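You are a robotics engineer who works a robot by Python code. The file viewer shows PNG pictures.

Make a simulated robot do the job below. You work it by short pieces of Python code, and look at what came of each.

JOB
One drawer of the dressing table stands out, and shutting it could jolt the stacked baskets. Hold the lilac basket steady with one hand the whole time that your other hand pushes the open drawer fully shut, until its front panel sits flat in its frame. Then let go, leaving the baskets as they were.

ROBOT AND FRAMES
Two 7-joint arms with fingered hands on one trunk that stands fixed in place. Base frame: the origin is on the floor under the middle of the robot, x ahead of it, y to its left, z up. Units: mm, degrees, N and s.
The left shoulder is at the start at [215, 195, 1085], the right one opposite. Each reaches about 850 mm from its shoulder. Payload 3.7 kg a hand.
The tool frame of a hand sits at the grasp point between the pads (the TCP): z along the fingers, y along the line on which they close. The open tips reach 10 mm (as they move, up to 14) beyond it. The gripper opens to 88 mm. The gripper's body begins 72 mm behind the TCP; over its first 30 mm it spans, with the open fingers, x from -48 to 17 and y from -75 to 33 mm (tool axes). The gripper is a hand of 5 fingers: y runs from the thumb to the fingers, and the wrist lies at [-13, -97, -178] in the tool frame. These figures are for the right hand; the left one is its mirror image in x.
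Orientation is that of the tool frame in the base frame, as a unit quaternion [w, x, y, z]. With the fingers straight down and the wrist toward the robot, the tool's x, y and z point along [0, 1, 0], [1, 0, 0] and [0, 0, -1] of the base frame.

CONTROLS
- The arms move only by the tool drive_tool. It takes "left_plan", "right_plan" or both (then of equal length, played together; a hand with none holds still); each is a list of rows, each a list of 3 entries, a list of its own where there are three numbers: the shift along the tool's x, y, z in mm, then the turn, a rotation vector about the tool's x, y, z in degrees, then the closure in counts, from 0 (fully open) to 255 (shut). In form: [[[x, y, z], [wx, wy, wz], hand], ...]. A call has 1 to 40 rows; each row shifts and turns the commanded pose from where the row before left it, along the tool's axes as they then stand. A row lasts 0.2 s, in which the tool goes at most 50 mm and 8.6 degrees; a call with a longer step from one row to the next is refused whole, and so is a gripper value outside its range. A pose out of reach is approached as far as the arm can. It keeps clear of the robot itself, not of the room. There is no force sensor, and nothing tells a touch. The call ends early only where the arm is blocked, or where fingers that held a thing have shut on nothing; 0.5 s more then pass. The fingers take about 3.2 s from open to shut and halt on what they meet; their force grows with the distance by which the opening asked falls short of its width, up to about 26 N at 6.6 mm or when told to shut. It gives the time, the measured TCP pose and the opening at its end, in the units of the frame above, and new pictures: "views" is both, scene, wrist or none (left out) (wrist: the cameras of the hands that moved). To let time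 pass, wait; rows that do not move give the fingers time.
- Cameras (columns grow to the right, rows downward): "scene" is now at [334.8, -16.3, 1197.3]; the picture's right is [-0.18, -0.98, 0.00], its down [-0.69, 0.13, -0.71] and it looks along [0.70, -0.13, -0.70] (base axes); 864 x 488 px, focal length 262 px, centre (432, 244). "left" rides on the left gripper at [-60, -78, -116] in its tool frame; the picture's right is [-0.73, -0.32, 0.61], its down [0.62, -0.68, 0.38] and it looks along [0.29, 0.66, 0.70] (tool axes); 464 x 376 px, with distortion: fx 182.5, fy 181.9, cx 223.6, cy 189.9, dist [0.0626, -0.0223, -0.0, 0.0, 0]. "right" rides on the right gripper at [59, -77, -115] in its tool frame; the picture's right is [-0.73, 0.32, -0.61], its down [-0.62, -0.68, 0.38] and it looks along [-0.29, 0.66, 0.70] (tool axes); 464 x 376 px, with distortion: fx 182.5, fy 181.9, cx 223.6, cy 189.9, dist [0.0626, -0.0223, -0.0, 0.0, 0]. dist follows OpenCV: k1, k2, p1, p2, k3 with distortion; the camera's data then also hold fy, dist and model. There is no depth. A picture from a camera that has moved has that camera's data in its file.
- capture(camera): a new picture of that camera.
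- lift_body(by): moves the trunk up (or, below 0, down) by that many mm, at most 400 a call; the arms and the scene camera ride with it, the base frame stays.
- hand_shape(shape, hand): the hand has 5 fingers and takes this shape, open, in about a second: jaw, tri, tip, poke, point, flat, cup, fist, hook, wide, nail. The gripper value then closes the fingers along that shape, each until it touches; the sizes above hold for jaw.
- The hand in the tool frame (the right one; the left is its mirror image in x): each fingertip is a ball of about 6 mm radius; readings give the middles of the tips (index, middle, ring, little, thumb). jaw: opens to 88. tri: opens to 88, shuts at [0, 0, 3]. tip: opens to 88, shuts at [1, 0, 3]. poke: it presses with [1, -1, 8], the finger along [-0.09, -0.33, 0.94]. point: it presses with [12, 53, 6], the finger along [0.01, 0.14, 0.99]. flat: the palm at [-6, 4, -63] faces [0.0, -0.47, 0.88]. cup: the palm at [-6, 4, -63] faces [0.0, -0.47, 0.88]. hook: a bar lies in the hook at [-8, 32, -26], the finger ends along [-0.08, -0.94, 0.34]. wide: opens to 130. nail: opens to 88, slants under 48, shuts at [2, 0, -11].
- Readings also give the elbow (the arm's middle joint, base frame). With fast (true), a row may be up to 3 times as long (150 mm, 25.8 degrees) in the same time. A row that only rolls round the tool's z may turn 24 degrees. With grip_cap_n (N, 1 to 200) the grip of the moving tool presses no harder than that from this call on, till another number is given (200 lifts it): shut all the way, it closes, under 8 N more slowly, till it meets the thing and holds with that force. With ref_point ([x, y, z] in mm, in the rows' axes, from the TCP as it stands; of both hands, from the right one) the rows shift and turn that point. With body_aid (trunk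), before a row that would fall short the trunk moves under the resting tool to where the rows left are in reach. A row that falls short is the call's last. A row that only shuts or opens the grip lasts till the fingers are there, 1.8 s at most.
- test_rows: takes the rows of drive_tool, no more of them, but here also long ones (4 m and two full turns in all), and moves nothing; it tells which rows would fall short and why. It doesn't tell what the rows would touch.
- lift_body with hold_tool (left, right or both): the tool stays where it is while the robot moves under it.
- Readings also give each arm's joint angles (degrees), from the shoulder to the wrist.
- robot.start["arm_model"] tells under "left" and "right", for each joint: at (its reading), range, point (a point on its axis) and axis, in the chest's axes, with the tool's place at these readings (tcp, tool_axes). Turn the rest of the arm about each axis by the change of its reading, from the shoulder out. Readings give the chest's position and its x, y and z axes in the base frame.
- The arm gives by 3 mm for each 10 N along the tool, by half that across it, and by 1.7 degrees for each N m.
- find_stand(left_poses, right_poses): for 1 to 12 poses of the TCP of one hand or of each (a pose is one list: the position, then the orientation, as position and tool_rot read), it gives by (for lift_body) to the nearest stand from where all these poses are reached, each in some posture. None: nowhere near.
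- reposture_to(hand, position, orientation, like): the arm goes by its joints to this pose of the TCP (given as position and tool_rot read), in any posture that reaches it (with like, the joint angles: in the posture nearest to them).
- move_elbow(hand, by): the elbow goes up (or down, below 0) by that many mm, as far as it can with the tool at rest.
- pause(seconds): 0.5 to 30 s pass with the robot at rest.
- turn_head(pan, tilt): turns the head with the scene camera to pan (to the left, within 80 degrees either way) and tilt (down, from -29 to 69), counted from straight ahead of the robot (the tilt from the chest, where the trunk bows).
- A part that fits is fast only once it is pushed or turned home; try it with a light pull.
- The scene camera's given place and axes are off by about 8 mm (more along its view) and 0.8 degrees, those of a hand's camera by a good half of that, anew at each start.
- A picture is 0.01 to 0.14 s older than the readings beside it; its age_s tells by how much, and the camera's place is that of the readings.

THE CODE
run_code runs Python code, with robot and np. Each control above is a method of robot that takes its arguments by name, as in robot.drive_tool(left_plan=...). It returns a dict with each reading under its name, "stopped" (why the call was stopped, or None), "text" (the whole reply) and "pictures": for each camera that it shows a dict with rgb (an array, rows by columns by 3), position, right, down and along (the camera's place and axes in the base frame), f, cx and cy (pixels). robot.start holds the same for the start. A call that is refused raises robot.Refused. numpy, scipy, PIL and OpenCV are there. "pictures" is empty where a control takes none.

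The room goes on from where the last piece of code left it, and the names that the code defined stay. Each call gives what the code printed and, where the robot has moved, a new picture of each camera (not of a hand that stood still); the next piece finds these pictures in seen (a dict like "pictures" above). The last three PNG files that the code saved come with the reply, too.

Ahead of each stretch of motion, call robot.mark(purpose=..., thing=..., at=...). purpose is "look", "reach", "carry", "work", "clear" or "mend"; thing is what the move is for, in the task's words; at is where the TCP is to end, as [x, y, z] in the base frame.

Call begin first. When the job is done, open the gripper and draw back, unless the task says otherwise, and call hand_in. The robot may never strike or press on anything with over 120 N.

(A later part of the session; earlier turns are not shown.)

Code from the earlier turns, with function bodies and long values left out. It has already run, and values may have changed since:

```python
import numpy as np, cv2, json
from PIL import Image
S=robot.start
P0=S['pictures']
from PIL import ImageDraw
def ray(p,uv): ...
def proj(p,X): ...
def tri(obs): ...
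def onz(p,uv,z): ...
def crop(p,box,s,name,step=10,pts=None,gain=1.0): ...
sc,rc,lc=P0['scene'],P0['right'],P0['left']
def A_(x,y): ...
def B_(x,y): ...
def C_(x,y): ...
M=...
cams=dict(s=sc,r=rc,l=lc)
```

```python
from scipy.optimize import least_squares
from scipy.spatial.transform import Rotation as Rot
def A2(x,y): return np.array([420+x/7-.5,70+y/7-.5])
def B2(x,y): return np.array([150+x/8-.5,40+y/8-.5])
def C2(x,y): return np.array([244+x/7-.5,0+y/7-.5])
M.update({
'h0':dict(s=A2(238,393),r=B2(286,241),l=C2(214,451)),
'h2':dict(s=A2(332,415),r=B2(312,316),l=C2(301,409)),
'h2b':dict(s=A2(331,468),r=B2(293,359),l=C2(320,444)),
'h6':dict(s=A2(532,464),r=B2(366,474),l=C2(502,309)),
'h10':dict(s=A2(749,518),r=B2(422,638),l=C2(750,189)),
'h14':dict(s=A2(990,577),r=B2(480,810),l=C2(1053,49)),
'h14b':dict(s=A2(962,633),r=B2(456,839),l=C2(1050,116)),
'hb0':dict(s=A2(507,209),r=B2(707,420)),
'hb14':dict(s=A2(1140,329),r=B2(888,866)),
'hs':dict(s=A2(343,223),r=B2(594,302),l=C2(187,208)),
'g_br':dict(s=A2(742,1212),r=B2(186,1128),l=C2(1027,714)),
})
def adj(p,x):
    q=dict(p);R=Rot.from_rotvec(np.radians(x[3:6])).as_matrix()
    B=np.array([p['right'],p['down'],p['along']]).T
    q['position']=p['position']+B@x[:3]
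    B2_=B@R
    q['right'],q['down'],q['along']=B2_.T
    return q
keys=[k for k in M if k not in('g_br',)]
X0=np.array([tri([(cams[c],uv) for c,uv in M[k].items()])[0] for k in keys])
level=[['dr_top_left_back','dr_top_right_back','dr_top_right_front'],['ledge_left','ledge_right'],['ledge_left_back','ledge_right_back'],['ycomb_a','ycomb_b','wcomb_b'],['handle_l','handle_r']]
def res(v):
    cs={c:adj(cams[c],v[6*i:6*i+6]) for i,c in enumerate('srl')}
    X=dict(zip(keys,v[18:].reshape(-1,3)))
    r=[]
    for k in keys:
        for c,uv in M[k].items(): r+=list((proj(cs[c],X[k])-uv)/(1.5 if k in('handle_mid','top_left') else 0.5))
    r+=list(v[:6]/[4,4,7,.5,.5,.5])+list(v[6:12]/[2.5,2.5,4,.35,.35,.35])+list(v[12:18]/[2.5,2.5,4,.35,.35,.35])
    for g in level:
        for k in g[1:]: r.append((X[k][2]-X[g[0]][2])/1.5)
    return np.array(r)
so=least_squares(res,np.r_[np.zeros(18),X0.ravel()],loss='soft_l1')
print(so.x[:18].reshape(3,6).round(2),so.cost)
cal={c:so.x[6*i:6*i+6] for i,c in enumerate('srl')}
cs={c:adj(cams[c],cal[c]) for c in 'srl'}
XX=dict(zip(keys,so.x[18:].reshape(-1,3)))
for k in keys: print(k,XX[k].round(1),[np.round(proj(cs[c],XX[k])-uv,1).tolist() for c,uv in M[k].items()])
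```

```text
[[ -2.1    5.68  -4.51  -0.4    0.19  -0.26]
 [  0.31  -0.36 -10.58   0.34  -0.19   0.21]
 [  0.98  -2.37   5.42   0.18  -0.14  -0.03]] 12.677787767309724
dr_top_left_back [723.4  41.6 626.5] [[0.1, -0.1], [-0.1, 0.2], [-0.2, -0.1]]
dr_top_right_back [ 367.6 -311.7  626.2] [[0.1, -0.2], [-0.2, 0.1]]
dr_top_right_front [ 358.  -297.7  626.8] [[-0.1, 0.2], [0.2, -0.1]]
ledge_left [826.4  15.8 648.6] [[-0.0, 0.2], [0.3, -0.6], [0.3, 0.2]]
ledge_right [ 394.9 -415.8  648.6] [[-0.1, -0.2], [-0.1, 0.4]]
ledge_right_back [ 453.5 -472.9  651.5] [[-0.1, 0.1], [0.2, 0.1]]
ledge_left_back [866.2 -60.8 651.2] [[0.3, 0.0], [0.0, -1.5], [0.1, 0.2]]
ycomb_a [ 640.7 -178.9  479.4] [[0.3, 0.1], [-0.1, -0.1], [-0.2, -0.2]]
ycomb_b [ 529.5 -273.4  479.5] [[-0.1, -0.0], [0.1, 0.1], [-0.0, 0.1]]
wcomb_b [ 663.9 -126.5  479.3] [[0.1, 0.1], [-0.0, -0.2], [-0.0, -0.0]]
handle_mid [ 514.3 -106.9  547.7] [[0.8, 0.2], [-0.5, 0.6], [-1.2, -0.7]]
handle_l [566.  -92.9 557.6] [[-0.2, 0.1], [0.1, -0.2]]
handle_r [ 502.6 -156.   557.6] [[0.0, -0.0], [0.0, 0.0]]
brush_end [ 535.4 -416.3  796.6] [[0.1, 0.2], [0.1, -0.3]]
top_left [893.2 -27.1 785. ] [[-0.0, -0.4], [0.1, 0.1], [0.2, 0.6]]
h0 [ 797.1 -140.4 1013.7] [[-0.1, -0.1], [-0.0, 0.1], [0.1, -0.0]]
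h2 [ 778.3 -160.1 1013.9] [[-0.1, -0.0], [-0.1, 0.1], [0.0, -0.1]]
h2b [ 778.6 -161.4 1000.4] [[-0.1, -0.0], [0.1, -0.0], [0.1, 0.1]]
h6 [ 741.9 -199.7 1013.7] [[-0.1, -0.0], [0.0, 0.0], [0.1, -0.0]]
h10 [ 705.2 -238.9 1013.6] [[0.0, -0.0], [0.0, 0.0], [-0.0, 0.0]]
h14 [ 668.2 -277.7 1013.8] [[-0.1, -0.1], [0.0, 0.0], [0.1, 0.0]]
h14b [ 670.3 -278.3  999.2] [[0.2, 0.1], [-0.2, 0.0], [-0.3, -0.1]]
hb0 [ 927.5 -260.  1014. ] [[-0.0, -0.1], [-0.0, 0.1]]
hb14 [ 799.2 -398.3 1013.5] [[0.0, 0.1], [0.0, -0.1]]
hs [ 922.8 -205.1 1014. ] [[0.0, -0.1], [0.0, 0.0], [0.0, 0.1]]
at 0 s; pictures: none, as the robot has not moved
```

```python
U=XX['dr_top_left_back']-XX['dr_top_right_back']+XX['ledge_left']-XX['ledge_right'];U[2]=0;U/=np.linalg.norm(U)
N=np.array([U[1],-U[0],0]);Z=np.array([0,0,1.])
def unz(X): return np.round([X@U,X@N,X[2]],1)
def W(u,n,z): return U*u+N*n+Z*z
print(np.degrees(np.arctan2(U[1],U[0])))
for k in keys: print(k,unz(XX[k]))
rim={'s':[A2(*q) for q in[(250,309),(400,340),(600,382),(800,428),(1000,473),(1140,497),(1262,390),(1298,290),(1100,220),(800,172),(550,132),(300,165),(200,220),(140,265)]],
'r':[B2(*q) for q in[(350,263),(400,418),(450,568),(500,720),(560,842),(700,890),(850,905),(900,725),(820,520),(750,355),(690,272),(550,195),(420,127),(315,85)]],
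'l':[C2(*q) for q in[(200,378),(400,272),(600,168),(800,64),(90,425),(115,285),(160,130)]]}
def sdf(P,v):
    cx,cy,th,a,b,r=v[:6]
    d=P[:2]-[cx,cy];c,s=np.cos(th),np.sin(th);q=np.abs([c*d[0]+s*d[1],-s*d[0]+c*d[1]])-[a-r,b-r]
    return np.linalg.norm(np.maximum(q,0))+min(max(q),0)-r
def rr(v): return [sdf(onz(cs[c],uv,v[6]),v) for c in rim for uv in rim[c]]
s2=least_squares(rr,[798,-269,np.radians(46.8),135,92,25,1040])
print(s2.x.round(2),np.degrees(s2.x[2]),np.round(s2.fun,1))
def onn(p,uv,n):
    o,d=ray(p,uv);return o+d*(n-o@N)/(d@N)
def onu(p,uv,u):
    o,d=ray(p,uv);return o+d*(u-o@U)/(d@U)
print('front bottom right',unz(onn(cs['s'],A_(932,1112),461)),unz(onu(cs['s'],A_(932,1112),41)))
print('front bottom left',unz(onn(cs['s'],A_(80,510),461)),unz(onn(cs['l'],C_(345,642),461)))
print('front top left',unz(onz(cs['s'],A_(42,360),626)),unz(onz(cs['r'],B_(124,258),626)))
print('cab bottom left',[unz(onn(cs['s'],A_(187,597),n)) for n in (580,590,600)])
print('cab left edge',[unz(onn(cs['s'],A_(135,240),n)) for n in (580,590,600)],[unz(onn(cs['r'],B_(333,290),n)) for n in (580,590,600)])
print('cab right edge',[unz(onn(cs['s'],A_(1200,865),n)) for n in (580,590,600)],[unz(onn(cs['r'],B_(420,1105),n)) for n in (580,590,600)])
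```

```text
44.91482288539258
dr_top_left_back [541.7 481.3 626.5]
dr_top_right_back [ 40.2 480.3 626.2]
dr_top_right_front [ 43.3 463.6 626.8]
ledge_left [596.4 572.3 648.6]
ledge_right [-13.9 573.3 648.6]
ledge_right_back [-12.7 655.1 651.5]
ledge_left_back [570.5 654.6 651.2]
ycomb_a [327.4 579.  479.4]
ycomb_b [181.9 567.4 479.5]
wcomb_b [380.8 558.3 479.3]
handle_mid [288.7 438.8 547.7]
handle_l [335.2 465.4 557.6]
handle_r [245.7 465.4 557.6]
brush_end [ 85.2 672.8 796.6]
top_left [613.4 649.8 785. ]
h0 [ 465.3  662.2 1013.7]
h2 [ 438.2  662.9 1013.9]
h2b [ 437.4  664.  1000.4]
h6 [ 384.4  665.3 1013.7]
h10 [ 330.8  667.1 1013.6]
h14 [ 277.1  668.4 1013.8]
h14b [278.2 670.3 999.2]
hb0 [ 473.2  839.  1014. ]
hb14 [ 284.7  846.4 1013.5]
hs [ 508.7  796.8 1014. ]
[ 7.99670e+02 -2.67290e+02  8.20000e-01  1.31250e+02  9.24400e+01
  2.47900e+01  1.03669e+03] 46.823400887024135 [ 2.3  0.7 -0.9 -0.2 -0.   0.1  0.7 -2.   2.  -0.8 -3.4 -0.5 -1.4 -1.4
 -1.2  0.4  1.4  2.5  1.8  0.4 -0.2 -2.   2.   1.3  2.5  2.4  1.5 -1.4
 -1.7 -1.3 -0.6 -0.8 -0.8 -1.1 -0.6]
front bottom right [ 46.7 461.  484. ] [ 41.  468.  461.2]
front bottom left [534.2 461.  477.3] [531.2 461.  496.6]
front top left [539.4 464.9 626. ] [535.6 462.7 626. ]
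cab bottom left [array([582.1, 580. ,  64.5]), array([592.7, 590. ,  31.1]), array([603.2, 600. ,  -2.2])]
cab left edge [array([581.6, 580. , 570.6]), array([592.1, 590. , 552.2]), array([602.7, 600. , 533.7])] [array([568.5, 580. , 578. ]), array([602.1, 590. , 532. ]), array([635.8, 600. , 485.9])]
cab right edge [array([ -0. , 580. , 574.4]), array([ -6.6, 590. , 556. ]), array([-13.2, 600. , 537.7])] [array([-1.000e-01,  5.800e+02,  5.189e+02]), array([ -5.1, 590. , 468.8]), array([-10.1, 600. , 418.7])]
at 0 s; pictures: none, as the robot has not moved
```

```python
from scipy.spatial.transform import Slerp
def q2R(q): return Rot.from_quat([q[1],q[2],q[3],q[0]]).as_matrix()
def R2q(R): q=Rot.from_matrix(R).as_quat();return [q[3],q[0],q[1],q[2]]
def ori(n,a):
    a=np.radians(a);z=n*np.cos(a)-Z*np.sin(a);y=n*np.sin(a)+Z*np.cos(a);return np.array([np.cross(y,z),y,z]).T
def bez(P,t):
    P=[np.array(p,float) for p in P]
    while len(P)>1: P=[(1-t)*a+t*b for a,b in zip(P,P[1:])]
    return P[0]
def path(pose,ctrl,R1,g0,g1,n):
    p0,R0=pose;sl=Slerp([0,1],Rot.from_matrix([R0,R1]));rows=[];p,R=p0,R0;pts=[]
    for i in range(1,n+1):
        t=.5-.5*np.cos(np.pi*i/n);pn=bez([p0]+ctrl,t);Rn=sl(t).as_matrix()
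        rows.append([(R.T@(pn-p)).tolist(),np.degrees(Rot.from_matrix(R.T@Rn).as_rotvec()).tolist(),int(round(g0+(g1-g0)*t))]);p,R=pn,Rn;pts.append((p,R))
    return rows,pts
cmd={h:(np.array(S[h+'_position'],float),q2R(S[h+'_tool_rot'])) for h in('left','right')}
th=s2.x[2];ub=np.array([np.cos(th),np.sin(th),0]);nb=np.array([ub[1],-ub[0],0]);cb=np.array([s2.x[0],s2.x[1],0])
G=cb-88.8*nb+25*ub+Z*1020
RL=ori(nb,80)
preL=G-RL[:,2]*62
rowsL,ptsL=path(cmd['left'],[preL-nb*60+Z*60,preL],RL,0,90,24)
RR=ori(N,70)
preR=W(190,385,530)
rowsR,ptsR=path(cmd['right'],[W(90,400,950),W(150,350,650),preR],RR,0,0,24)
print(G,preL,preR)
print(max(np.linalg.norm(r[0]) for r in rowsL),max(np.linalg.norm(r[0]) for r in rowsR))
for p,R in ptsR[::2]: print(unz(p),unz(p+R@[-13,-97,-178]),(p+R@[-13,-97,-178]).round())
r2,_=path(ptsL[-1],[G],RL,90,90,4); r3,_=path(ptsR[-1],[W(190,585,530)],RR,0,0,8)
z0=[[0,0,0],[0,0,0]]
print(robot.test_rows(left_plan=rowsL+r2+[z0+[90]]*8,right_plan=rowsR+[z0+[0]]*4+r3)['text'])
```

```text
[ 752.01472851 -188.30054094 1020.        ] [ 744.16350653 -180.93378478 1081.05808069] [ 406.380966   -138.49010966  530.        ]
28.359827268152493 46.45366900098901
[  88.3  534.6 1130.2] [  10.3  475.  1308. ] [ 343. -329. 1308.]
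[  88.7  521.2 1111.2] [  11.6  457.6 1288. ] [ 331. -316. 1288.]
[  90.6  496.9 1072.5] [  15.3  425.6 1247.2] [ 311. -291. 1247.]
[  95.4  466.2 1014.1] [  23.4  384.4 1185.5] [ 288. -256. 1186.]
[104.2 434.7 938.7] [  37.4  340.4 1105.7] [ 267. -215. 1106.]
[117.1 407.4 852.3] [  57.4  299.9 1014. ] [ 252. -172. 1014.]
[132.9 387.7 764.1] [ 82.  267.7 919.9] [ 247. -132.  920.]
[149.5 376.9 683.8] [108.3 246.  833.6] [250. -98. 834.]
[164.8 374.2 618.9] [133.2 234.6 763. ] [260. -72. 763.]
[177.  376.9 572.6] [154.  231.  712.1] [272. -55. 712.]
[185.4 381.4 544.5] [168.6 231.5 680.5] [283. -45. 681.]
[189.5 384.6 531.5] [176.1 232.8 665.9] [289. -41. 666.]
right hand would fall short: row 4, 5, 6, 7, 8, 9, 10, 11, 12, 13, 14, 15, 16, 17, 18, 19, 20, 21, 22, 23 (row 4: joint 4 at its end (1 is at the shoulder); short by 13.0 mm and 1.0 degrees; another posture of the arm reaches the last pose; with body_aid the robot looks for a place from which the rows are in reach)
left fingertips at the last pose, as now bent (base frame): [[784.0, -226.0, 1026.0], [795.0, -217.0, 1025.0], [804.0, -206.0, 1028.0], [810.0, -194.0, 1044.0], [717.0, -156.0, 1010.0]]
right fingertips at the last pose, as now bent (base frame): [[585.0, -311.0, 545.0], [576.0, -321.0, 545.0], [565.0, -330.0, 548.0], [551.0, -334.0, 562.0], [515.0, -248.0, 512.0]]
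at 0 s; pictures: scene
```

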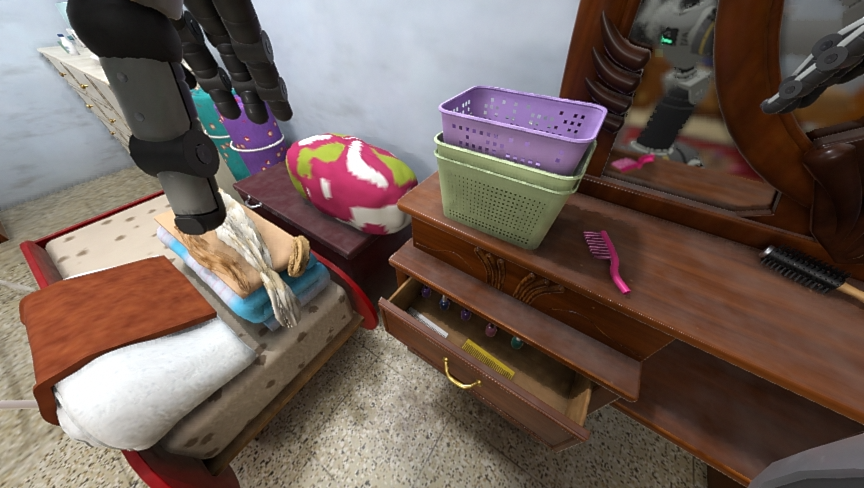

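```python
from scipy.optimize import minimize
shR=np.array([216,-196,1085.])
preR=W(195,400,535)
boxes=[((40,463,470),(542,600,627)),((-15,572,0),(597,1000,652)),((-900,648,650),(615,1000,800)),((225,640,785),(525,860,1042))]
def bd(X):
    q=np.array([X@U,X@N,X[2]]);return min(np.linalg.norm(np.maximum(np.maximum(np.array(a)-q,q-np.array(b)),0)) for a,b in boxes)
fistpts=np.array([[x,y,z] for x in(-48,23) for y,z in((35,-35),(15,-10),(-44,-10),(35,-70))],float)
def ev(v,n=26):
    rows,pts=path(cmd['right'],[W(*v[:3]),W(*v[3:6]),W(*v[6:9]),preR],RR,0,0,n)
    ds=np.array([np.linalg.norm(p+R@[-13,-97,-178]-shR) for p,R in pts])
    cl=np.array([min(bd(p+R@f) for f in fistpts) for p,R in pts])
    st=np.array([np.linalg.norm(r[0]) for r in rows])
    return rows,pts,ds,cl,st
def cost(v):
    _,_,ds,cl,st=ev(v,16)
    return (st**2).sum()/50+(np.maximum(285-ds,0)**2).sum()+(np.maximum(55-cl[:-3],0)**2).sum()
o=minimize(cost,[250,600,1050,330,520,850,230,390,680],method='L-BFGS-B',options=dict(maxiter=25,eps=.5))
rowsR,ptsR,ds,cl,st=ev(o.x,28)
rowsL,ptsL=path(cmd['left'],[preL-nb*60+Z*60,preL],RL,0,90,28)
print(o.x.round(),st.max(),st.sum())
for i in range(0,28,2):
    p,R=ptsR[i];pl,Rl=ptsL[i]
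    hr=[p+R@q for q in([0,0,-20],[59,-77,-115],[-13,-97,-178],[0,0,-80])];hl=[pl+Rl@q for q in([0,50,0],[0,-50,0],[-60,-78,-116],[13,-97,-178])]
    print(unz(p),ds[i].round(),cl[i].round(),min(np.linalg.norm(a-b) for a in hr for b in hl).round())
r2,_=path(ptsL[-1],[G],RL,90,90,4); r3,_=path(ptsR[-1],[W(195,585,535)],RR,0,0,8)
print(robot.test_rows(left_plan=rowsL+r2+[z0+[90]]*8,right_plan=rowsR+[z0+[0]]*4+r3)['text'])
```

```text
[ 425.  556. 1089.  319.  541.  760.  364.  422.  951.] 39.21397264966962 787.8312730586318
[  92.5  536.6 1131.9] 292.0 182.0 247.0
[ 124.   538.4 1126.4] 288.0 161.0 217.0
[ 177.   541.1 1110.6] 284.0 122.0 168.0
[ 235.6  542.8 1079.6] 284.0 77.0 124.0
[ 285.6  540.7 1033.6] 285.0 55.0 84.0
[318.6 532.5 978.9] 285.0 57.0 58.0
[333.2 516.6 924.5] 285.0 77.0 114.0
[332.5 494.  875.3] 284.0 104.0 172.0
[320.  467.9 828.7] 286.0 135.0 230.0
[298.5 442.9 776.9] 297.0 159.0 297.0
[270.5 422.9 713.8] 324.0 104.0 371.0
[239.8 409.8 643.1] 368.0 50.0 447.0
[212.9 402.9 578.9] 415.0 38.0 512.0
[197.1 400.3 540.2] 446.0 42.0 550.0
right hand would fall short: row 17, 18, 19, 20, 21, 22, 23, 24, 25, 26, 27 (row 17: joint 2, 6 at its end (1 is at the shoulder); short by 26.0 mm and 3.0 degrees; another posture of the arm reaches the last pose; with body_aid the robot looks for a place from which the rows are in reach)
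left fingertips at the last pose, as now bent (base frame): [[784.0, -226.0, 1026.0], [795.0, -217.0, 1025.0], [804.0, -206.0, 1028.0], [809.0, -194.0, 1044.0], [717.0, -156.0, 1010.0]]
right fingertips at the last pose, as now bent (base frame): [[588.0, -307.0, 550.0], [579.0, -318.0, 549.0], [568.0, -327.0, 552.0], [554.0, -331.0, 566.0], [518.0, -244.0, 517.0]]
at 0 s; pictures: scene
```

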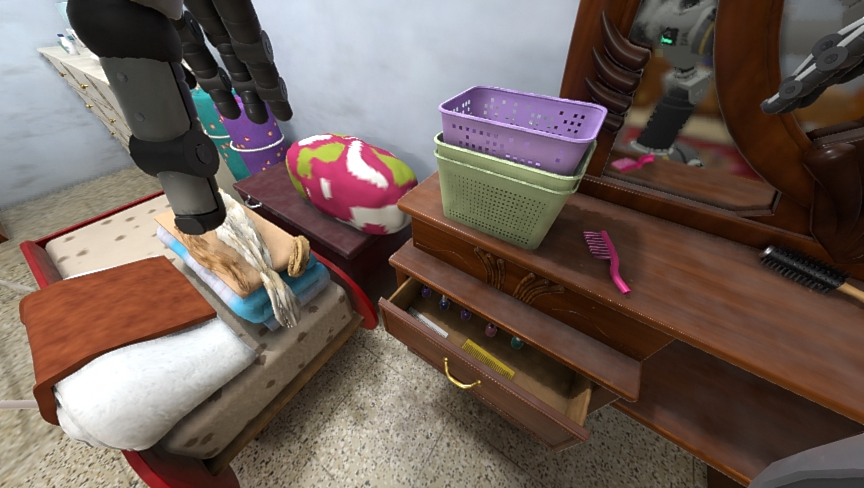

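```python
X,e=tri([(cs['s'],np.array([602.5,10])),(cs['r'],np.array([323.5,106]))]);print('horn',unz(X),e)
X,e=tri([(cs['s'],np.array([592.5,47])),(cs['r'],np.array([305.5,121.5]))]);print('horn2',unz(X),e)
print('mirror base',unz(onz(cs['s'],(600,198),788)))
G=cb-130*ub+Z*1020-nb*0
RB=ori(ub,82)
preB=G-RB[:,2]*62
RD=ori(N,70)
preD=W(385,400,535)
nrow=24
rowsR,ptsR=path(cmd['right'],[preB-ub*40+Z*55,preB],RB,0,90,nrow)
rowsL,ptsL=path(cmd['left'],[W(470,480,1050),W(420,390,760),preD],RD,0,0,nrow)
shL=np.array([216,194,1085.])
fl=fistpts*[-1,1,1]
for i in range(0,nrow,2):
    p,R=ptsL[i];w=p+R@[13,-97,-178]
    print(unz(p),unz(w),np.linalg.norm(w-shL).round(),np.linalg.norm(w-sc['position']).round(),round(min(bd(p+R@f) for f in fl)),np.linalg.norm(rowsL[i][0]).round(),unz(ptsR[i][0]))
r2,_=path(ptsR[-1],[G],RB,90,90,4); r3,_=path(ptsL[-1],[W(385,585,535)],RD,0,0,8)
print(robot.test_rows(right_plan=rowsR+r2+[z0+[90]]*8,left_plan=rowsL+[z0+[0]]*4+r3)['text'])
```

```text
horn [ 331.6  960.2 1160.3] [array([0. , 0.6]), array([ 0.3, -0.4])]
horn2 [ 327.4  965.5 1105.2] [array([ 0., -0.]), array([ 0., -0.])]
mirror base [180.8 980.7 788. ]
[ 361.   287.1 1142.9] [ 301.4  209.2 1320.7] 306.0 150.0 340 3.0 [  89.2  538.3 1132.5]
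[ 371.5  305.7 1132.5] [ 313.2  224.2 1309.2] 307.0 144.0 319 15.0 [  96.6  553.  1132.7]
[ 388.9  336.5 1108.9] [ 333.3  248.3 1283.3] 309.0 138.0 283 23.0 [ 110.4  580.1 1132.7]
[ 407.3  369.4 1068.3] [ 356.2  272.1 1239.2] 307.0 139.0 240 29.0 [ 128.9  615.2 1131.8]
[ 421.1  395.3 1008.6] [ 376.5  287.5 1174.9] 300.0 158.0 207 35.0 [ 149.9  652.9 1129.3]
[427.  409.3 931.7] [ 390.8  290.6 1092.6] 293.0 200.0 195 41.0 [ 171.2  688.2 1124.8]
[424.7 412.  843.9] [398.2 283.3 998.8] 302.0 265.0 195 45.0 [ 190.9  717.2 1118.1]
[416.5 408.  754.2] [400.5 270.9 903.2] 333.0 343.0 146 45.0 [ 207.6  737.9 1109.7]
[405.9 402.7 672.6] [400.1 259.2 816.1] 379.0 419.0 75 40.0 [ 220.7  750.4 1100.7]
[396.1 399.7 606.5] [399.  251.7 745.6] 428.0 484.0 46 31.0 [ 230.   756.4 1092.1]
[389.1 399.3 561. ] [398.3 248.6 696.9] 466.0 529.0 42 20.0 [ 235.9  758.3 1085.5]
[385.4 399.9 537.9] [398.  248.  672.2] 486.0 553.0 42 9.0 [ 238.7  758.5 1081.9]
every row is in reach
left fingertips at the last pose, as now bent (base frame): [[715.0, -180.0, 549.0], [726.0, -171.0, 549.0], [735.0, -161.0, 551.0], [739.0, -146.0, 566.0], [653.0, -110.0, 516.0]]
right fingertips at the last pose, as now bent (base frame): [[741.0, -324.0, 1025.0], [752.0, -333.0, 1024.0], [762.0, -343.0, 1027.0], [768.0, -355.0, 1043.0], [677.0, -399.0, 1012.0]]
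at 0 s; pictures: scene
```

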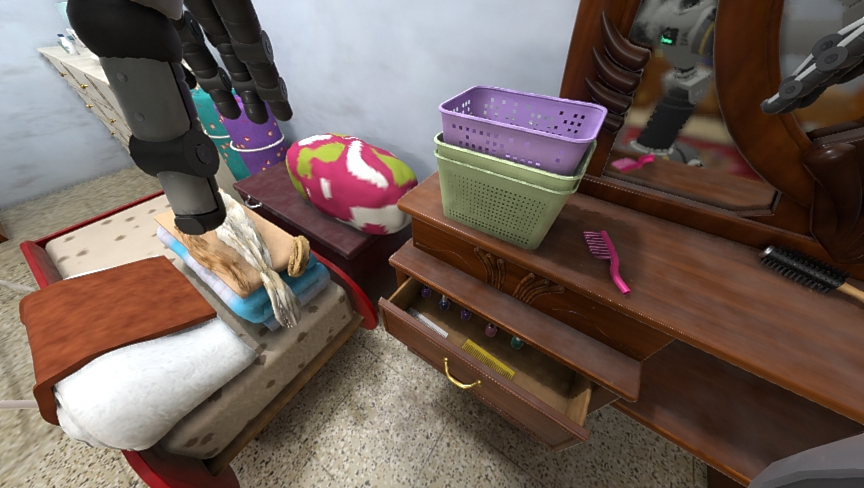

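```python
G=cb-130*ub+Z*1020-nb*12
preB=G-RB[:,2]*58
rowsR,ptsR=path(cmd['right'],[preB-ub*40+Z*55,preB],RB,0,90,nrow)
rowsL,ptsL=path(cmd['left'],[W(510,490,1060),W(420,390,760),preD],RD,0,0,nrow)
r2,_=path(ptsR[-1],[G],RB,90,90,4); r3,_=path(ptsL[-1],[W(385,585,535)],RD,0,0,8)
t=robot.test_rows(right_plan=rowsR+r2+[z0+[90]]*8,left_plan=rowsL+[z0+[0]]*4+r3)['text'];print(t[:60],max(np.linalg.norm(r[0]) for r in rowsL))
if t.startswith('every row'):
    robot.mark(purpose='reach',thing='open drawer',at=preD.tolist())
    r=robot.hand_shape(shape='fist',hand='left');print(r['text'])
    robot.mark(purpose='reach',thing='lilac basket (right hand) and open drawer (left hand)',at=preB.tolist())
    r=robot.drive_tool(left_plan=rowsL,right_plan=rowsR);print(r['text'])
    cmd['left']=ptsL[-1];cmd['right']=ptsR[-1]
    print(preB,preD)
```

```text
every row is in reach
left fingertips at the last pose, as n 46.2695316774601
t: 1.6
left_position: [455.5, 52.2, 1144.1]
left_tool_rot: [0.0, 0.706, 0.708, 0.0]
left_finger_gap: 0.0
left_shape: fist
left_fingertips: [[-5.2, -4.4, -44.8], [7.8, -7.0, -44.1], [21.2, -7.9, -50.5], [32.3, -9.0, -50.1], [-18.4, 17.1, -15.1]]
left_joint angles: [151.6, 29.7, -58.2, 133.9, 103.4, -115.2, 105.0]
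left_elbow: [474.1, 339.6, 1237.9]
right_position: [441.1, -317.6, 1132.5]
right_tool_rot: [0.0, 0.706, 0.708, 0.0]
right_finger_gap: 87.7
right_shape: jaw
right_fingertips: [[4.6, 49.3, 1.4], [-8.4, 50.1, 3.3], [-23.0, 50.0, 0.1], [-35.7, 49.0, -15.7], [-0.4, -49.7, 0.8]]
right_joint angles: [47.0, 88.5, 47.7, 136.5, 106.7, -107.0, 48.1]
right_elbow: [233.5, -532.7, 1103.1]
trunk travel left (down, up): [-112.0, 304.0]
chest position: [199.5, -1.0, 1095.7]
chest axes: [[0.8276, 0.0, -0.5613], [0.0, 1.0, 0.0], [0.5613, 0.0, 0.8276]]
head pan, tilt: [-10.6, 44.6]
t: 7.0
left_position: [556.5, -12.2, 533.1]
left_tool_rot: [0.161, 0.91, 0.375, 0.066]
left_finger_gap: 0.0
left_shape: fist
left_fingertips: [[-5.4, -3.6, -48.1], [8.0, -5.3, -49.4], [21.2, -8.4, -53.4], [31.0, -8.4, -56.2], [-17.3, 14.6, -16.1]]
left_joint angles: [70.1, 32.4, -98.3, 91.3, -38.6, -28.0, 92.7]
left_elbow: [384.3, 347.9, 841.2]
right_position: [696.9, -361.3, 1077.0]
right_tool_rot: [0.025, 0.37, 0.927, 0.064]
right_finger_gap: 59.4
right_shape: jaw
right_fingertips: [[4.9, 33.4, 4.1], [-8.8, 34.2, 2.2], [-23.4, 35.6, -0.2], [-36.2, 37.3, -11.0], [-0.1, -35.4, 2.9]]
right_joint angles: [-1.2, 113.5, 43.4, 85.8, 135.9, -60.4, -40.4]
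right_elbow: [320.6, -491.8, 1196.4]
left joints allow a turn about the tool's z of: [290.0, -200.0]
right joints allow a turn about the tool's z of: [190.0, -80.0]
trunk travel left (down, up): [-112.0, 304.0]
chest position: [199.7, -1.0, 1095.4]
chest axes: [[0.827, 0.0, -0.5622], [0.0, 1.0, 0.0], [0.5622, 0.0, 0.827]]
head pan, tilt: [-10.6, 44.6]
[ 696.43905386 -359.7708724  1077.43554799] [555.06244187 -11.43178158 535.        ]
at 7 s; pictures: scene, right, left
```

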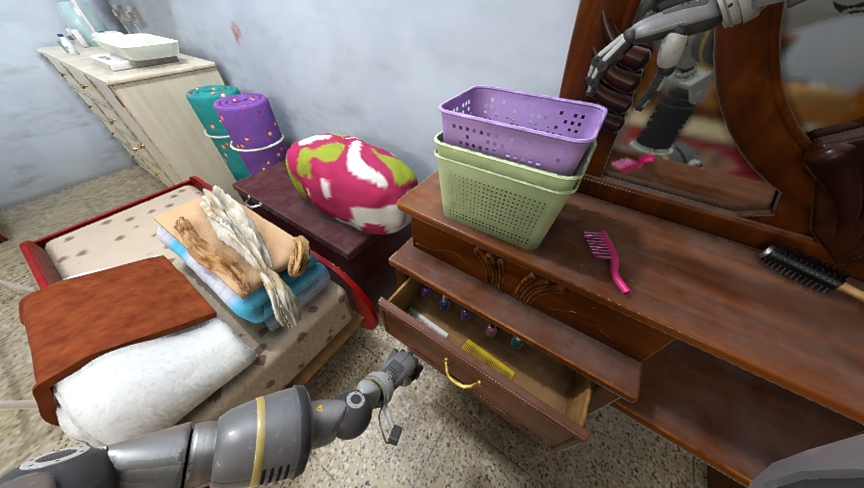

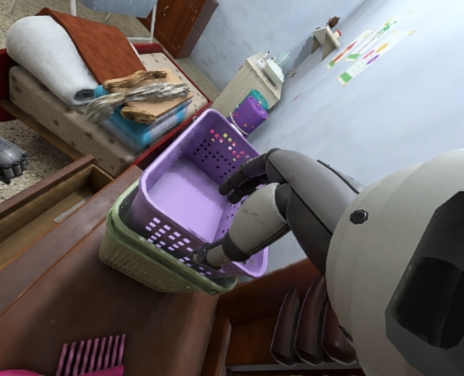

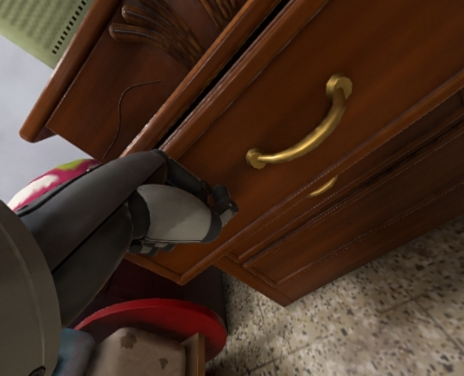

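```python
P1=dict(seen)
c1={c:adj(P1[k],cal[c]) for c,k in zip('srl',('scene','right','left'))}
def rimpts(v,n=8):
    cx,cy,th,a,b,r,z=v;u=np.array([np.cos(th),np.sin(th),0]);w=np.array([u[1],-u[0],0]);c=np.array([cx,cy,z]);o=[]
    for s in(-1,1):
        for t in np.linspace(-1,1,n): o+=[c+u*s*a+w*t*(b-r),c+w*s*b+u*t*(a-r)]
    return o
def tips(r,h): return [np.array(r[h+'_position'])+q2R(r[h+'_tool_rot'])@t for t in r[h+'_fingertips']]
r1=r
crop(c1['s'],(520,20,700,180),7,'a.png',10,pts=rimpts(s2.x)+tips(r,'right'),gain=1.3)
crop(c1['r'],(100,100,280,300),7,'b.png',10,pts=rimpts(s2.x)+tips(r,'right')+[XX['hs']],gain=1.2)
crop(c1['l'],(100,0,464,320),4,'c.png',20,pts=[XX['handle_l'],XX['handle_r'],XX['handle_mid'],W(541,463,475),W(300,463,475),W(300,463,626)]+tips(r,'left'),gain=1.6)
```

```text
at 7 s; pictures: a.png, b.png, c.png
```

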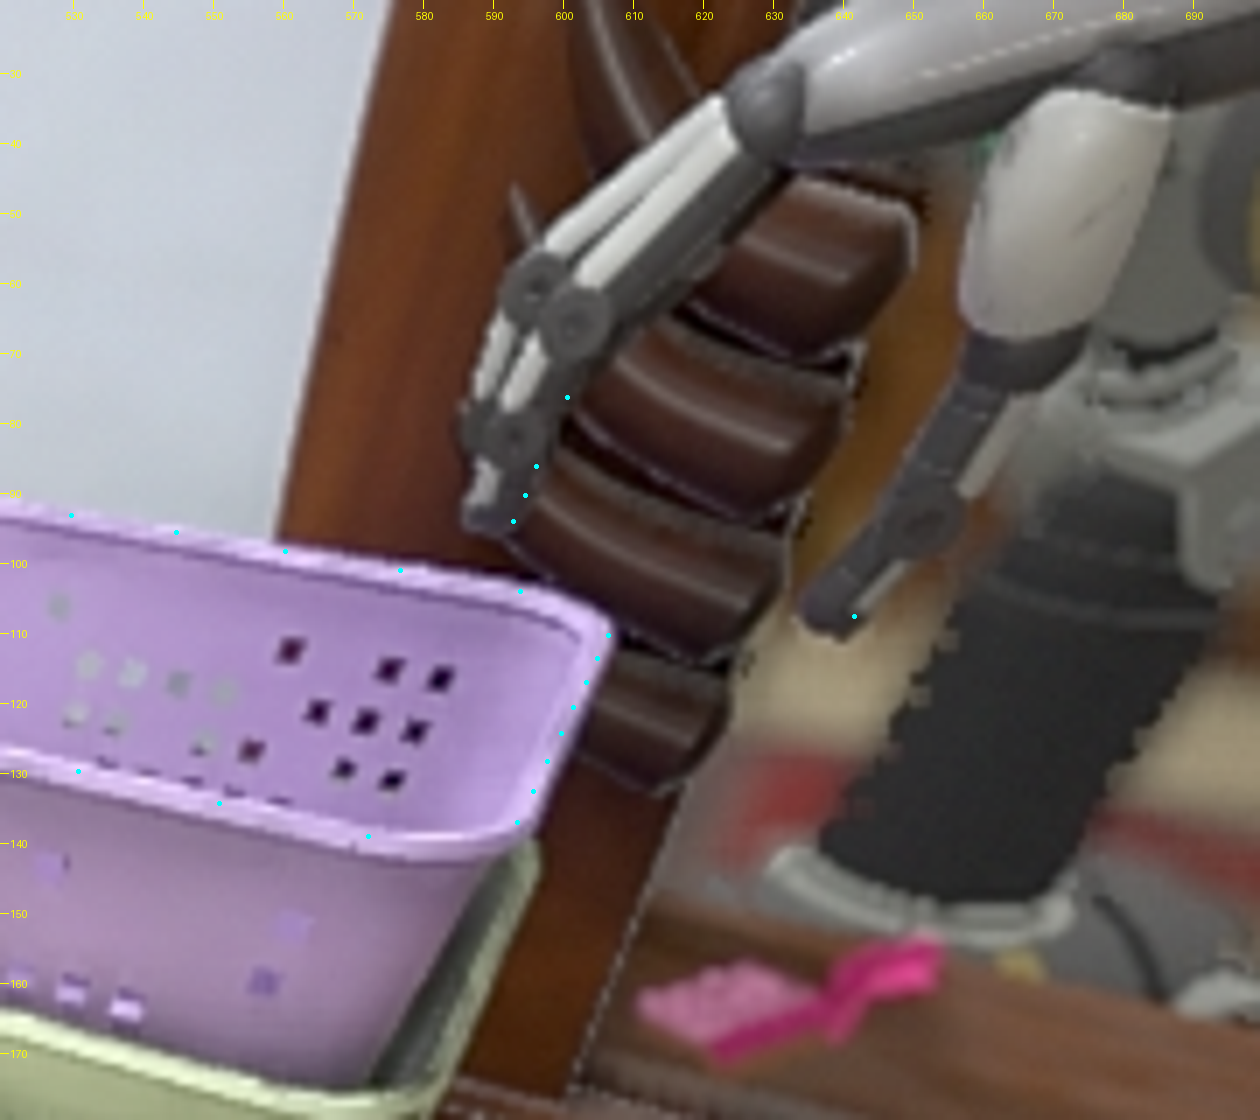

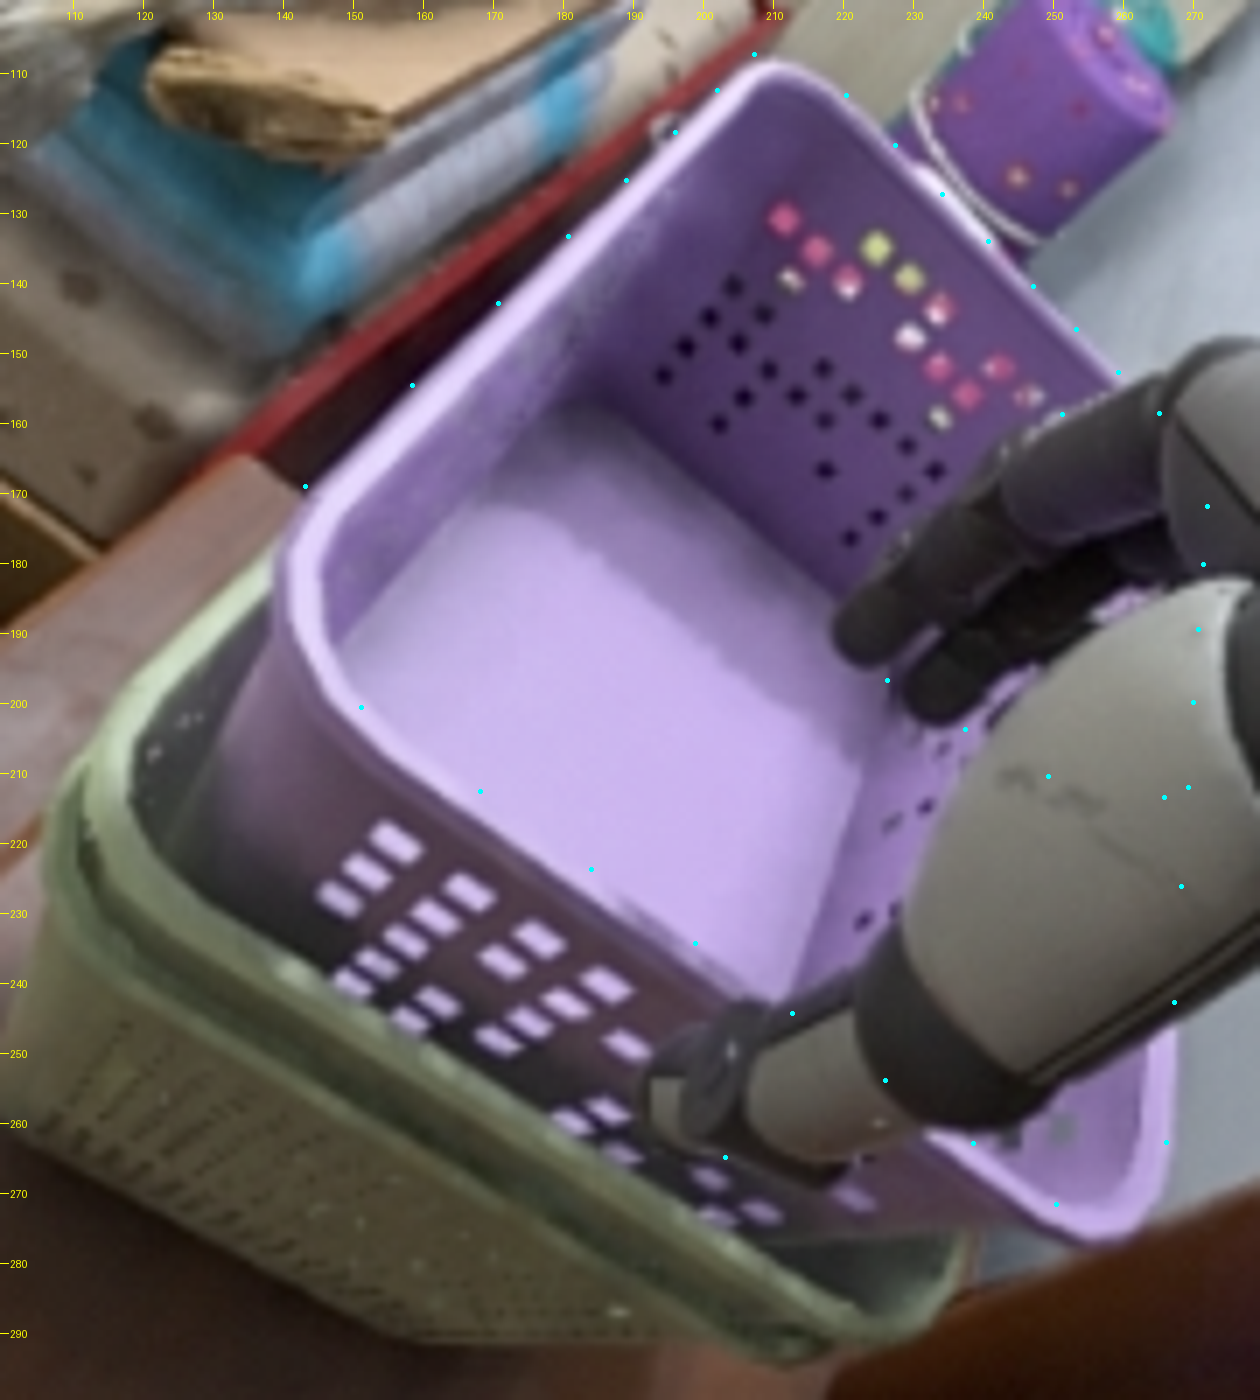

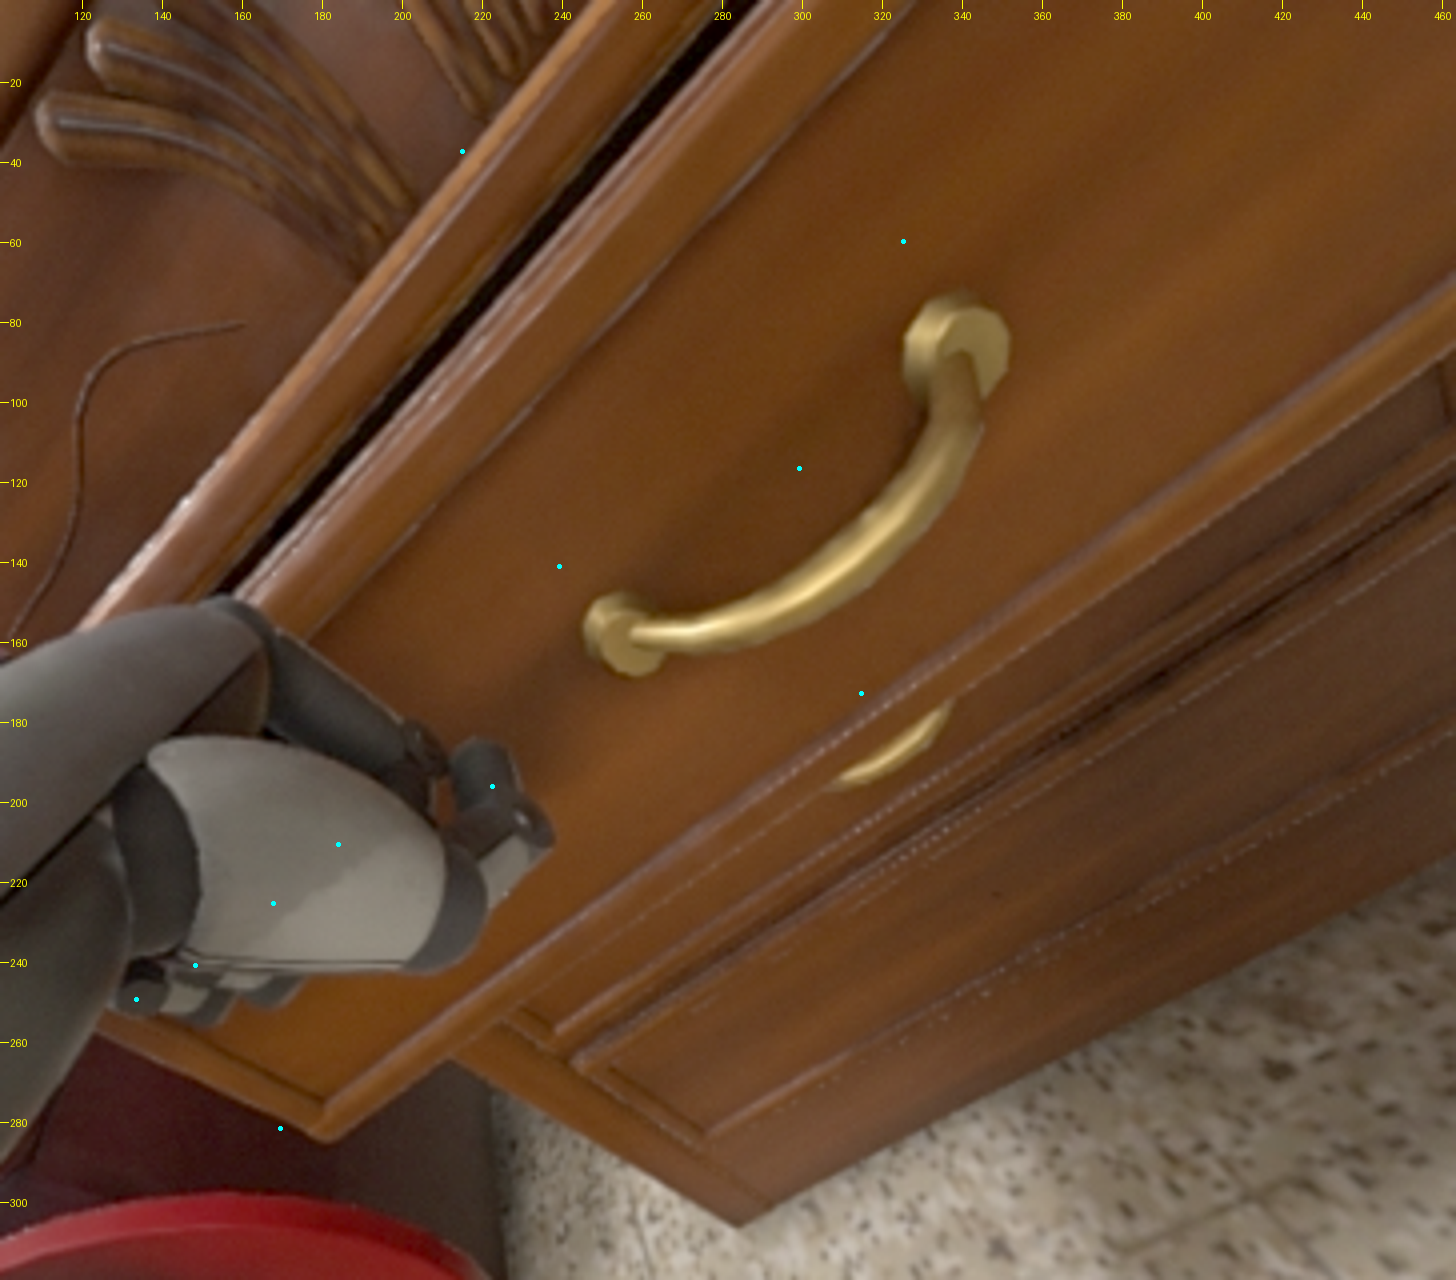

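```python
def A3(x,y): return np.array([520+x/7-.5,20+y/7-.5])
def B3(x,y): return np.array([100+x/7-.5,100+y/7-.5])
def C3(x,y): return np.array([100+x/4-.5,0+y/4-.5])
cams.update(s1=P1['scene'],r1=P1['right'],l1=P1['left'])
M['handle_l']['l1']=C3(630,634);M['handle_r']['l1']=C3(960,348)
M['handle_mid']['l1']=C3(850,562)
M['dr_bot_left']=dict(s=A_(80,512),l=C_(345,642),l1=C3(326,1143))
M['hs0']=dict(r=B2(405,213),r1=B3(877,248),l=C2(141,378))
M['hs1']=dict(r=B2(440,230),r1=B3(908,278),l=C2(150,348),s=A2(238,288))
M['hs2']=dict(r=B2(473,245),r1=B3(938,308),l=C2(158,320),s=A2(260,273))
M['hs4']=dict(r=B2(533,274),r1=B3(999,367),l=C2(173,264),s=A2(303,247))
M['hs5']=dict(r=B2(564,288),r1=B3(1030,397),l=C2(180,236),s=A2(323,235))
M['hr0']=dict(r=B2(615,920),r1=B3(396,842))
M['hr0b']=dict(r=B2(583,945),r1=B3(367,872))
M['hr0c']=dict(r=B2(554,965),r1=B3(340,899))
M['ledge_left']['r1']=B3(243,452)
M['top_left']['l1']=np.array([19.5,133])
M['orn1']=dict(s=A_(537,97),l=C_(590,143),l1=C3(60,122))
M['orn2']=dict(s=A_(597,130),l=C_(676,132),l1=C3(112,48))
keys=[k for k in M if k not in('g_br',)]
X0=np.array([tri([(cams[c],uv) for c,uv in M[k].items()])[0] for k in keys])
tr=tips(r1,'right');tl=tips(r1,'left');tl0=tips(S,'left');tr0=tips(S,'right')
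known=[('s1',tr[0],A3(490,512),1),('s1',tr[4],A3(830,612),1),('r1',tr[0],B3(863,636),1.5),('r1',tr[1],B3(936,693),1.5),('l1',tl[4],C3(482,765),2),('l1',tl[3],C3(140,990),2),
 ('s',tl0[0],np.array([282,110.]),2.5),('s',tl0[1],np.array([257.5,113.]),2.5),('s',tr0[0],np.array([769,106.]),1.5)]
def res(v):
    cc={c:adj(cams[c],v[6*'srl'.index(c[0]):6*'srl'.index(c[0])+6]) for c in cams}
    X=dict(zip(keys,v[18:].reshape(-1,3)))
    r=[]
    for k in keys:
        for c,uv in M[k].items(): r+=list((proj(cc[c],X[k])-uv)/((1.5 if k in('handle_mid','top_left','dr_bot_left') else 0.5)*(3 if c=='l1' else 1)))
    for c,Xk,uv,s in known: r+=list((proj(cc[c],Xk)-uv)/s)
    r+=list(v[:6]/[4,4,7,.5,.5,.5])+list(v[6:12]/[2.5,2.5,4,.35,.35,.35])+list(v[12:18]/[2.5,2.5,4,.35,.35,.35])
    for g in level:
        for k in g[1:]: r.append((X[k][2]-X[g[0]][2])/1.5)
    return np.array(r)
so=least_squares(res,np.r_[np.zeros(18),X0.ravel()],loss='soft_l1')
print(so.x[:18].reshape(3,6).round(2),so.cost)
cal={c:so.x[6*i:6*i+6] for i,c in enumerate('srl')}
cs={c:adj(cams[c],cal[c[0]]) for c in cams}
XX=dict(zip(keys,so.x[18:].reshape(-1,3)))
for k in keys: print(k,unz(XX[k]),[np.round(proj(cs[c],XX[k])-uv,1).tolist() for c,uv in M[k].items()])
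print([np.round(proj(cs[c],Xk)-uv,1).tolist() for c,Xk,uv,s in known])
rim['r1']=[B3(*q) for q in[(400,425),(550,275),(700,125),(775,68),(860,125),(1050,308),(303,580),(345,700),(1000,1178),(1100,1228),(1160,1080)]]
s2=least_squares(rr,s2.x);print(s2.x.round(2),np.degrees(s2.x[2]),np.round(s2.fun,1))
th=s2.x[2];ub=np.array([np.cos(th),np.sin(th),0]);nb=np.array([ub[1],-ub[0],0]);cb=np.array([s2.x[0],s2.x[1],0])
def bk(X): return np.round([(X-cb)@ub,(X-cb)@nb,X[2]],1)
for k in keys:
    if k[0]=='h' and k[1]!='a': print(k,bk(XX[k]))
print('G',bk(G),'tcp',bk(np.array(r1['right_position'])))
```

```text
[[-3.750e+00  8.750e+00 -9.680e+00 -5.500e-01  5.000e-01 -1.500e-01]
 [ 3.650e+00  3.900e+00 -1.516e+01 -7.000e-02 -1.000e-02  1.400e-01]
 [ 9.300e-01 -8.800e-01  1.910e+00  1.300e-01  0.000e+00  3.000e-02]] 23.545973611471297
dr_top_left_back [546.6 485.  607.6] [[0.3, -0.0], [-0.2, 0.0], [-0.3, -0.1]]
dr_top_right_back [ 28.4 481.8 607.4] [[0.0, -0.2], [-0.2, 0.2]]
dr_top_right_front [ 31.7 464.5 607.9] [[-0.1, 0.2], [0.2, 0.0]]
ledge_left [604.8 580.7 628.2] [[-0.0, 0.1], [0.7, -0.8], [0.1, 0.1], [-0.4, -0.0]]
ledge_right [-29.  578.8 628.5] [[-0.3, -0.1], [0.1, 0.7]]
ledge_right_back [-27.2 662.7 633.7] [[-0.2, 0.1], [0.2, 0.2]]
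ledge_left_back [575.7 663.8 633.4] [[0.3, 0.0], [-0.0, -1.7], [0.1, 0.1]]
ycomb_a [325.  585.9 453.6] [[0.3, 0.1], [-0.1, -0.1], [-0.2, -0.0]]
ycomb_b [174.3 573.5 453.7] [[-0.1, -0.1], [0.2, 0.0], [0.1, 0.4]]
wcomb_b [380.3 564.6 453.5] [[0.2, 0.1], [0.0, -0.3], [-0.0, 0.1]]
handle_mid [287.2 441.2 520.2] [[0.3, 0.1], [-0.1, 0.5], [-2.0, -0.4], [1.6, -1.1]]
handle_l [334.4 470.5 527.9] [[0.1, 0.2], [-0.0, -0.1], [-0.6, 0.2]]
handle_r [240.9 470.2 528. ] [[0.2, 0.0], [-0.1, 0.2], [-0.3, 0.1]]
brush_end [ 75.1 680.5 785. ] [[0.0, 0.1], [0.0, -0.1]]
top_left [617.5 657.1 773.8] [[0.3, -0.5], [-0.1, -0.2], [0.4, 0.4], [-0.1, 1.2]]
h0 [ 467.4  669.9 1008.5] [[-0.0, -0.0], [-0.0, 0.0], [-0.0, -0.0]]
h2 [ 439.5  670.5 1008.8] [[-0.0, 0.1], [-0.1, 0.0], [-0.1, -0.1]]
h2b [438.7 671.7 994.9] [[0.0, 0.0], [0.1, -0.1], [0.0, 0.0]]
h6 [ 384.2  672.6 1008.8] [[-0.0, 0.0], [-0.0, 0.0], [0.0, -0.0]]
h10 [ 329.1  674.3 1008.9] [[0.0, -0.0], [-0.0, 0.1], [-0.0, 0.0]]
h14 [ 274.   675.6 1009.2] [[-0.2, -0.1], [-0.0, 0.1], [0.1, -0.0]]
h14b [275.1 677.7 994.2] [[0.2, 0.1], [-0.2, 0.1], [-0.3, -0.2]]
hb0 [ 474.8  851.8 1008.7] [[-0.0, -0.1], [-0.0, 0.1]]
hb14 [ 280.9  858.7 1008.9] [[-0.0, -0.0], [-0.0, 0.0]]
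hs [ 511.8  808.8 1008.4] [[-0.1, 0.0], [-0.0, 0.0], [0.0, -0.1]]
dr_bot_left [540.7 464.2 452.6] [[-0.3, -0.7], [0.3, 1.1], [1.2, -1.2]]
hs0 [ 508.   725.  1008.5] [[0.1, 0.0], [-0.0, -0.0], [-0.0, 0.1]]
hs1 [ 508.2  738.5 1008.6] [[-0.0, -0.0], [-0.0, 0.1], [-0.1, 0.1], [0.1, -0.1]]
hs2 [ 508.6  752.  1008.8] [[-0.1, -0.0], [0.1, -0.0], [-0.1, -0.0], [0.1, 0.1]]
hs4 [ 509.8  779.6 1008.7] [[0.1, 0.0], [-0.0, -0.1], [-0.0, -0.1], [-0.0, 0.2]]
hs5 [ 511.   794.4 1008.4] [[0.1, 0.0], [-0.0, -0.1], [-0.0, -0.1], [-0.0, 0.1]]
hr0 [ 244.2  713.8 1008.5] [[-0.0, 0.3], [0.1, -0.1]]
hr0b [246.  714.8 993.2] [[0.0, 0.0], [0.0, -0.0]]
hr0c [247.5 715.6 978.7] [[0.0, 0.1], [0.0, -0.0]]
orn1 [374.5 657.6 743.3] [[-0.2, 0.1], [0.2, -0.2], [-0.6, 0.5]]
orn2 [342.2 657.1 741.4] [[-0.2, -0.2], [0.2, 0.1], [0.2, -0.0]]
[[0.4, 0.6], [-0.4, -0.4], [-0.4, 0.7], [0.1, -0.5], [2.3, 3.1], [1.7, -2.1], [-1.4, 0.4], [-1.6, -0.9], [1.3, -0.7]]
[ 8.06550e+02 -2.74670e+02  8.20000e-01  1.34460e+02  9.49000e+01
  2.77600e+01  1.03234e+03] 46.90157368968939 [ 2.4  0.6 -1.1 -0.6 -0.5  0.7  1.6 -0.7  3.  -0.4 -3.6 -0.9 -1.3  0.
 -1.1  0.6  1.5  2.6  2.4  0.  -0.2 -1.2  2.5  1.3  1.9  1.5  0.8 -0.8
 -1.3 -0.9 -0.3 -0.6  0.4 -1.5 -1.3  0.2  0.  -0.6 -1.6 -1.7  3.8 -1.8
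 -1.2 -0.1 -0.4 -2. ]
h0 [  93.4  -90.9 1008.5]
h2 [  65.4  -91.3 1008.8]
h2b [ 64.7 -90.  994.9]
h6 [  10.2  -91.  1008.8]
h10 [ -45.   -91.3 1008.9]
h14 [-100.1  -91.9 1009.2]
h14b [-99.1 -89.8 994.2]
hb0 [  94.5   91.2 1008.7]
hb14 [ -99.5   91.4 1008.9]
hs [ 132.9   49.5 1008.4]
hs0 [ 132.   -34.5 1008.5]
hs1 [ 131.7  -20.9 1008.6]
hs2 [ 131.7   -7.4 1008.8]
hs4 [ 132.    20.2 1008.7]
hs5 [ 132.6   35.  1008.4]
hr0 [-131.2  -54.8 1008.5]
hr0b [-129.4  -53.7  993.2]
hr0c [-128.   -52.9  978.7]
G [-129.3  -22.2 1020. ] tcp [-138.2  -20.9 1077. ]
at 7 s; pictures: none, as the robot has not moved
```

```python
G=cb-131.6*ub-16*nb+Z*1016
RB=ori(ub,83)
offR=np.array(r1['right_position'])-cmd['right'][0]
rows,pts=path(cmd['right'],[G-offR],RB,90,180,6)
robot.mark(purpose='reach',thing='lilac basket',at=G.tolist())
r=robot.drive_tool(right_plan=rows,views='both');cmd['right']=pts[-1]
print(r['text']);print(bk(np.array(r['right_position'])),[bk(t) for t in tips(r,'right')])
P2=r['pictures']
crop(adj(P2['scene'],cal['s']),(520,40,680,190),7,'a.png',10,pts=rimpts(s2.x)+tips(r,'right'),gain=1.3)
crop(adj(P2['right'],cal['r']),(100,70,310,290),6,'b.png',10,pts=rimpts(s2.x)+tips(r,'right')+[XX['hr0'],XX['hr0b'],XX['hr0c'],XX['hs0']],gain=1.2)
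```

```text
t: 8.7
left_position: [557.4, -12.3, 535.1]
left_tool_rot: [0.16, 0.91, 0.377, 0.068]
left_finger_gap: 0.0
left_shape: fist
left_fingertips: [[-5.4, -3.6, -48.1], [8.0, -5.3, -49.4], [21.2, -8.4, -53.4], [31.0, -8.4, -56.2], [-17.3, 14.6, -16.1]]
left_joint angles: [70.2, 32.4, -98.2, 91.3, -38.6, -28.0, 92.7]
left_elbow: [385.1, 347.9, 843.1]
right_position: [704.8, -358.8, 1018.2]
right_tool_rot: [0.022, 0.367, 0.928, 0.058]
right_finger_gap: 26.8
right_shape: jaw
right_fingertips: [[5.0, 17.2, 3.1], [-9.1, 17.9, 2.8], [-23.4, 19.4, 0.1], [-35.9, 20.9, -10.4], [1.5, -18.3, 1.5]]
right_joint angles: [-7.1, 112.3, 42.1, 88.2, 135.3, -54.1, -43.5]
right_elbow: [327.6, -495.6, 1178.8]
right joints allow a turn about the tool's z of: [210.0, -110.0]
trunk travel left (down, up): [-112.0, 304.0]
chest position: [199.7, -1.0, 1095.4]
chest axes: [[0.827, 0.0, -0.5622], [0.0, 1.0, 0.0], [0.5622, 0.0, 0.827]]
head pan, tilt: [-10.6, 44.6]
[-130.9  -16.8 1018.2] [array([-113.5,  -21.8, 1017.3]), array([-112.8,   -7.7, 1017.6]), array([-111.7,    6.6, 1020.5]), array([-111.5,   19.1, 1031. ]), array([-148.9,  -18.3, 1014.4])]
at 9 s; pictures: scene, right, a.png, b.png
```

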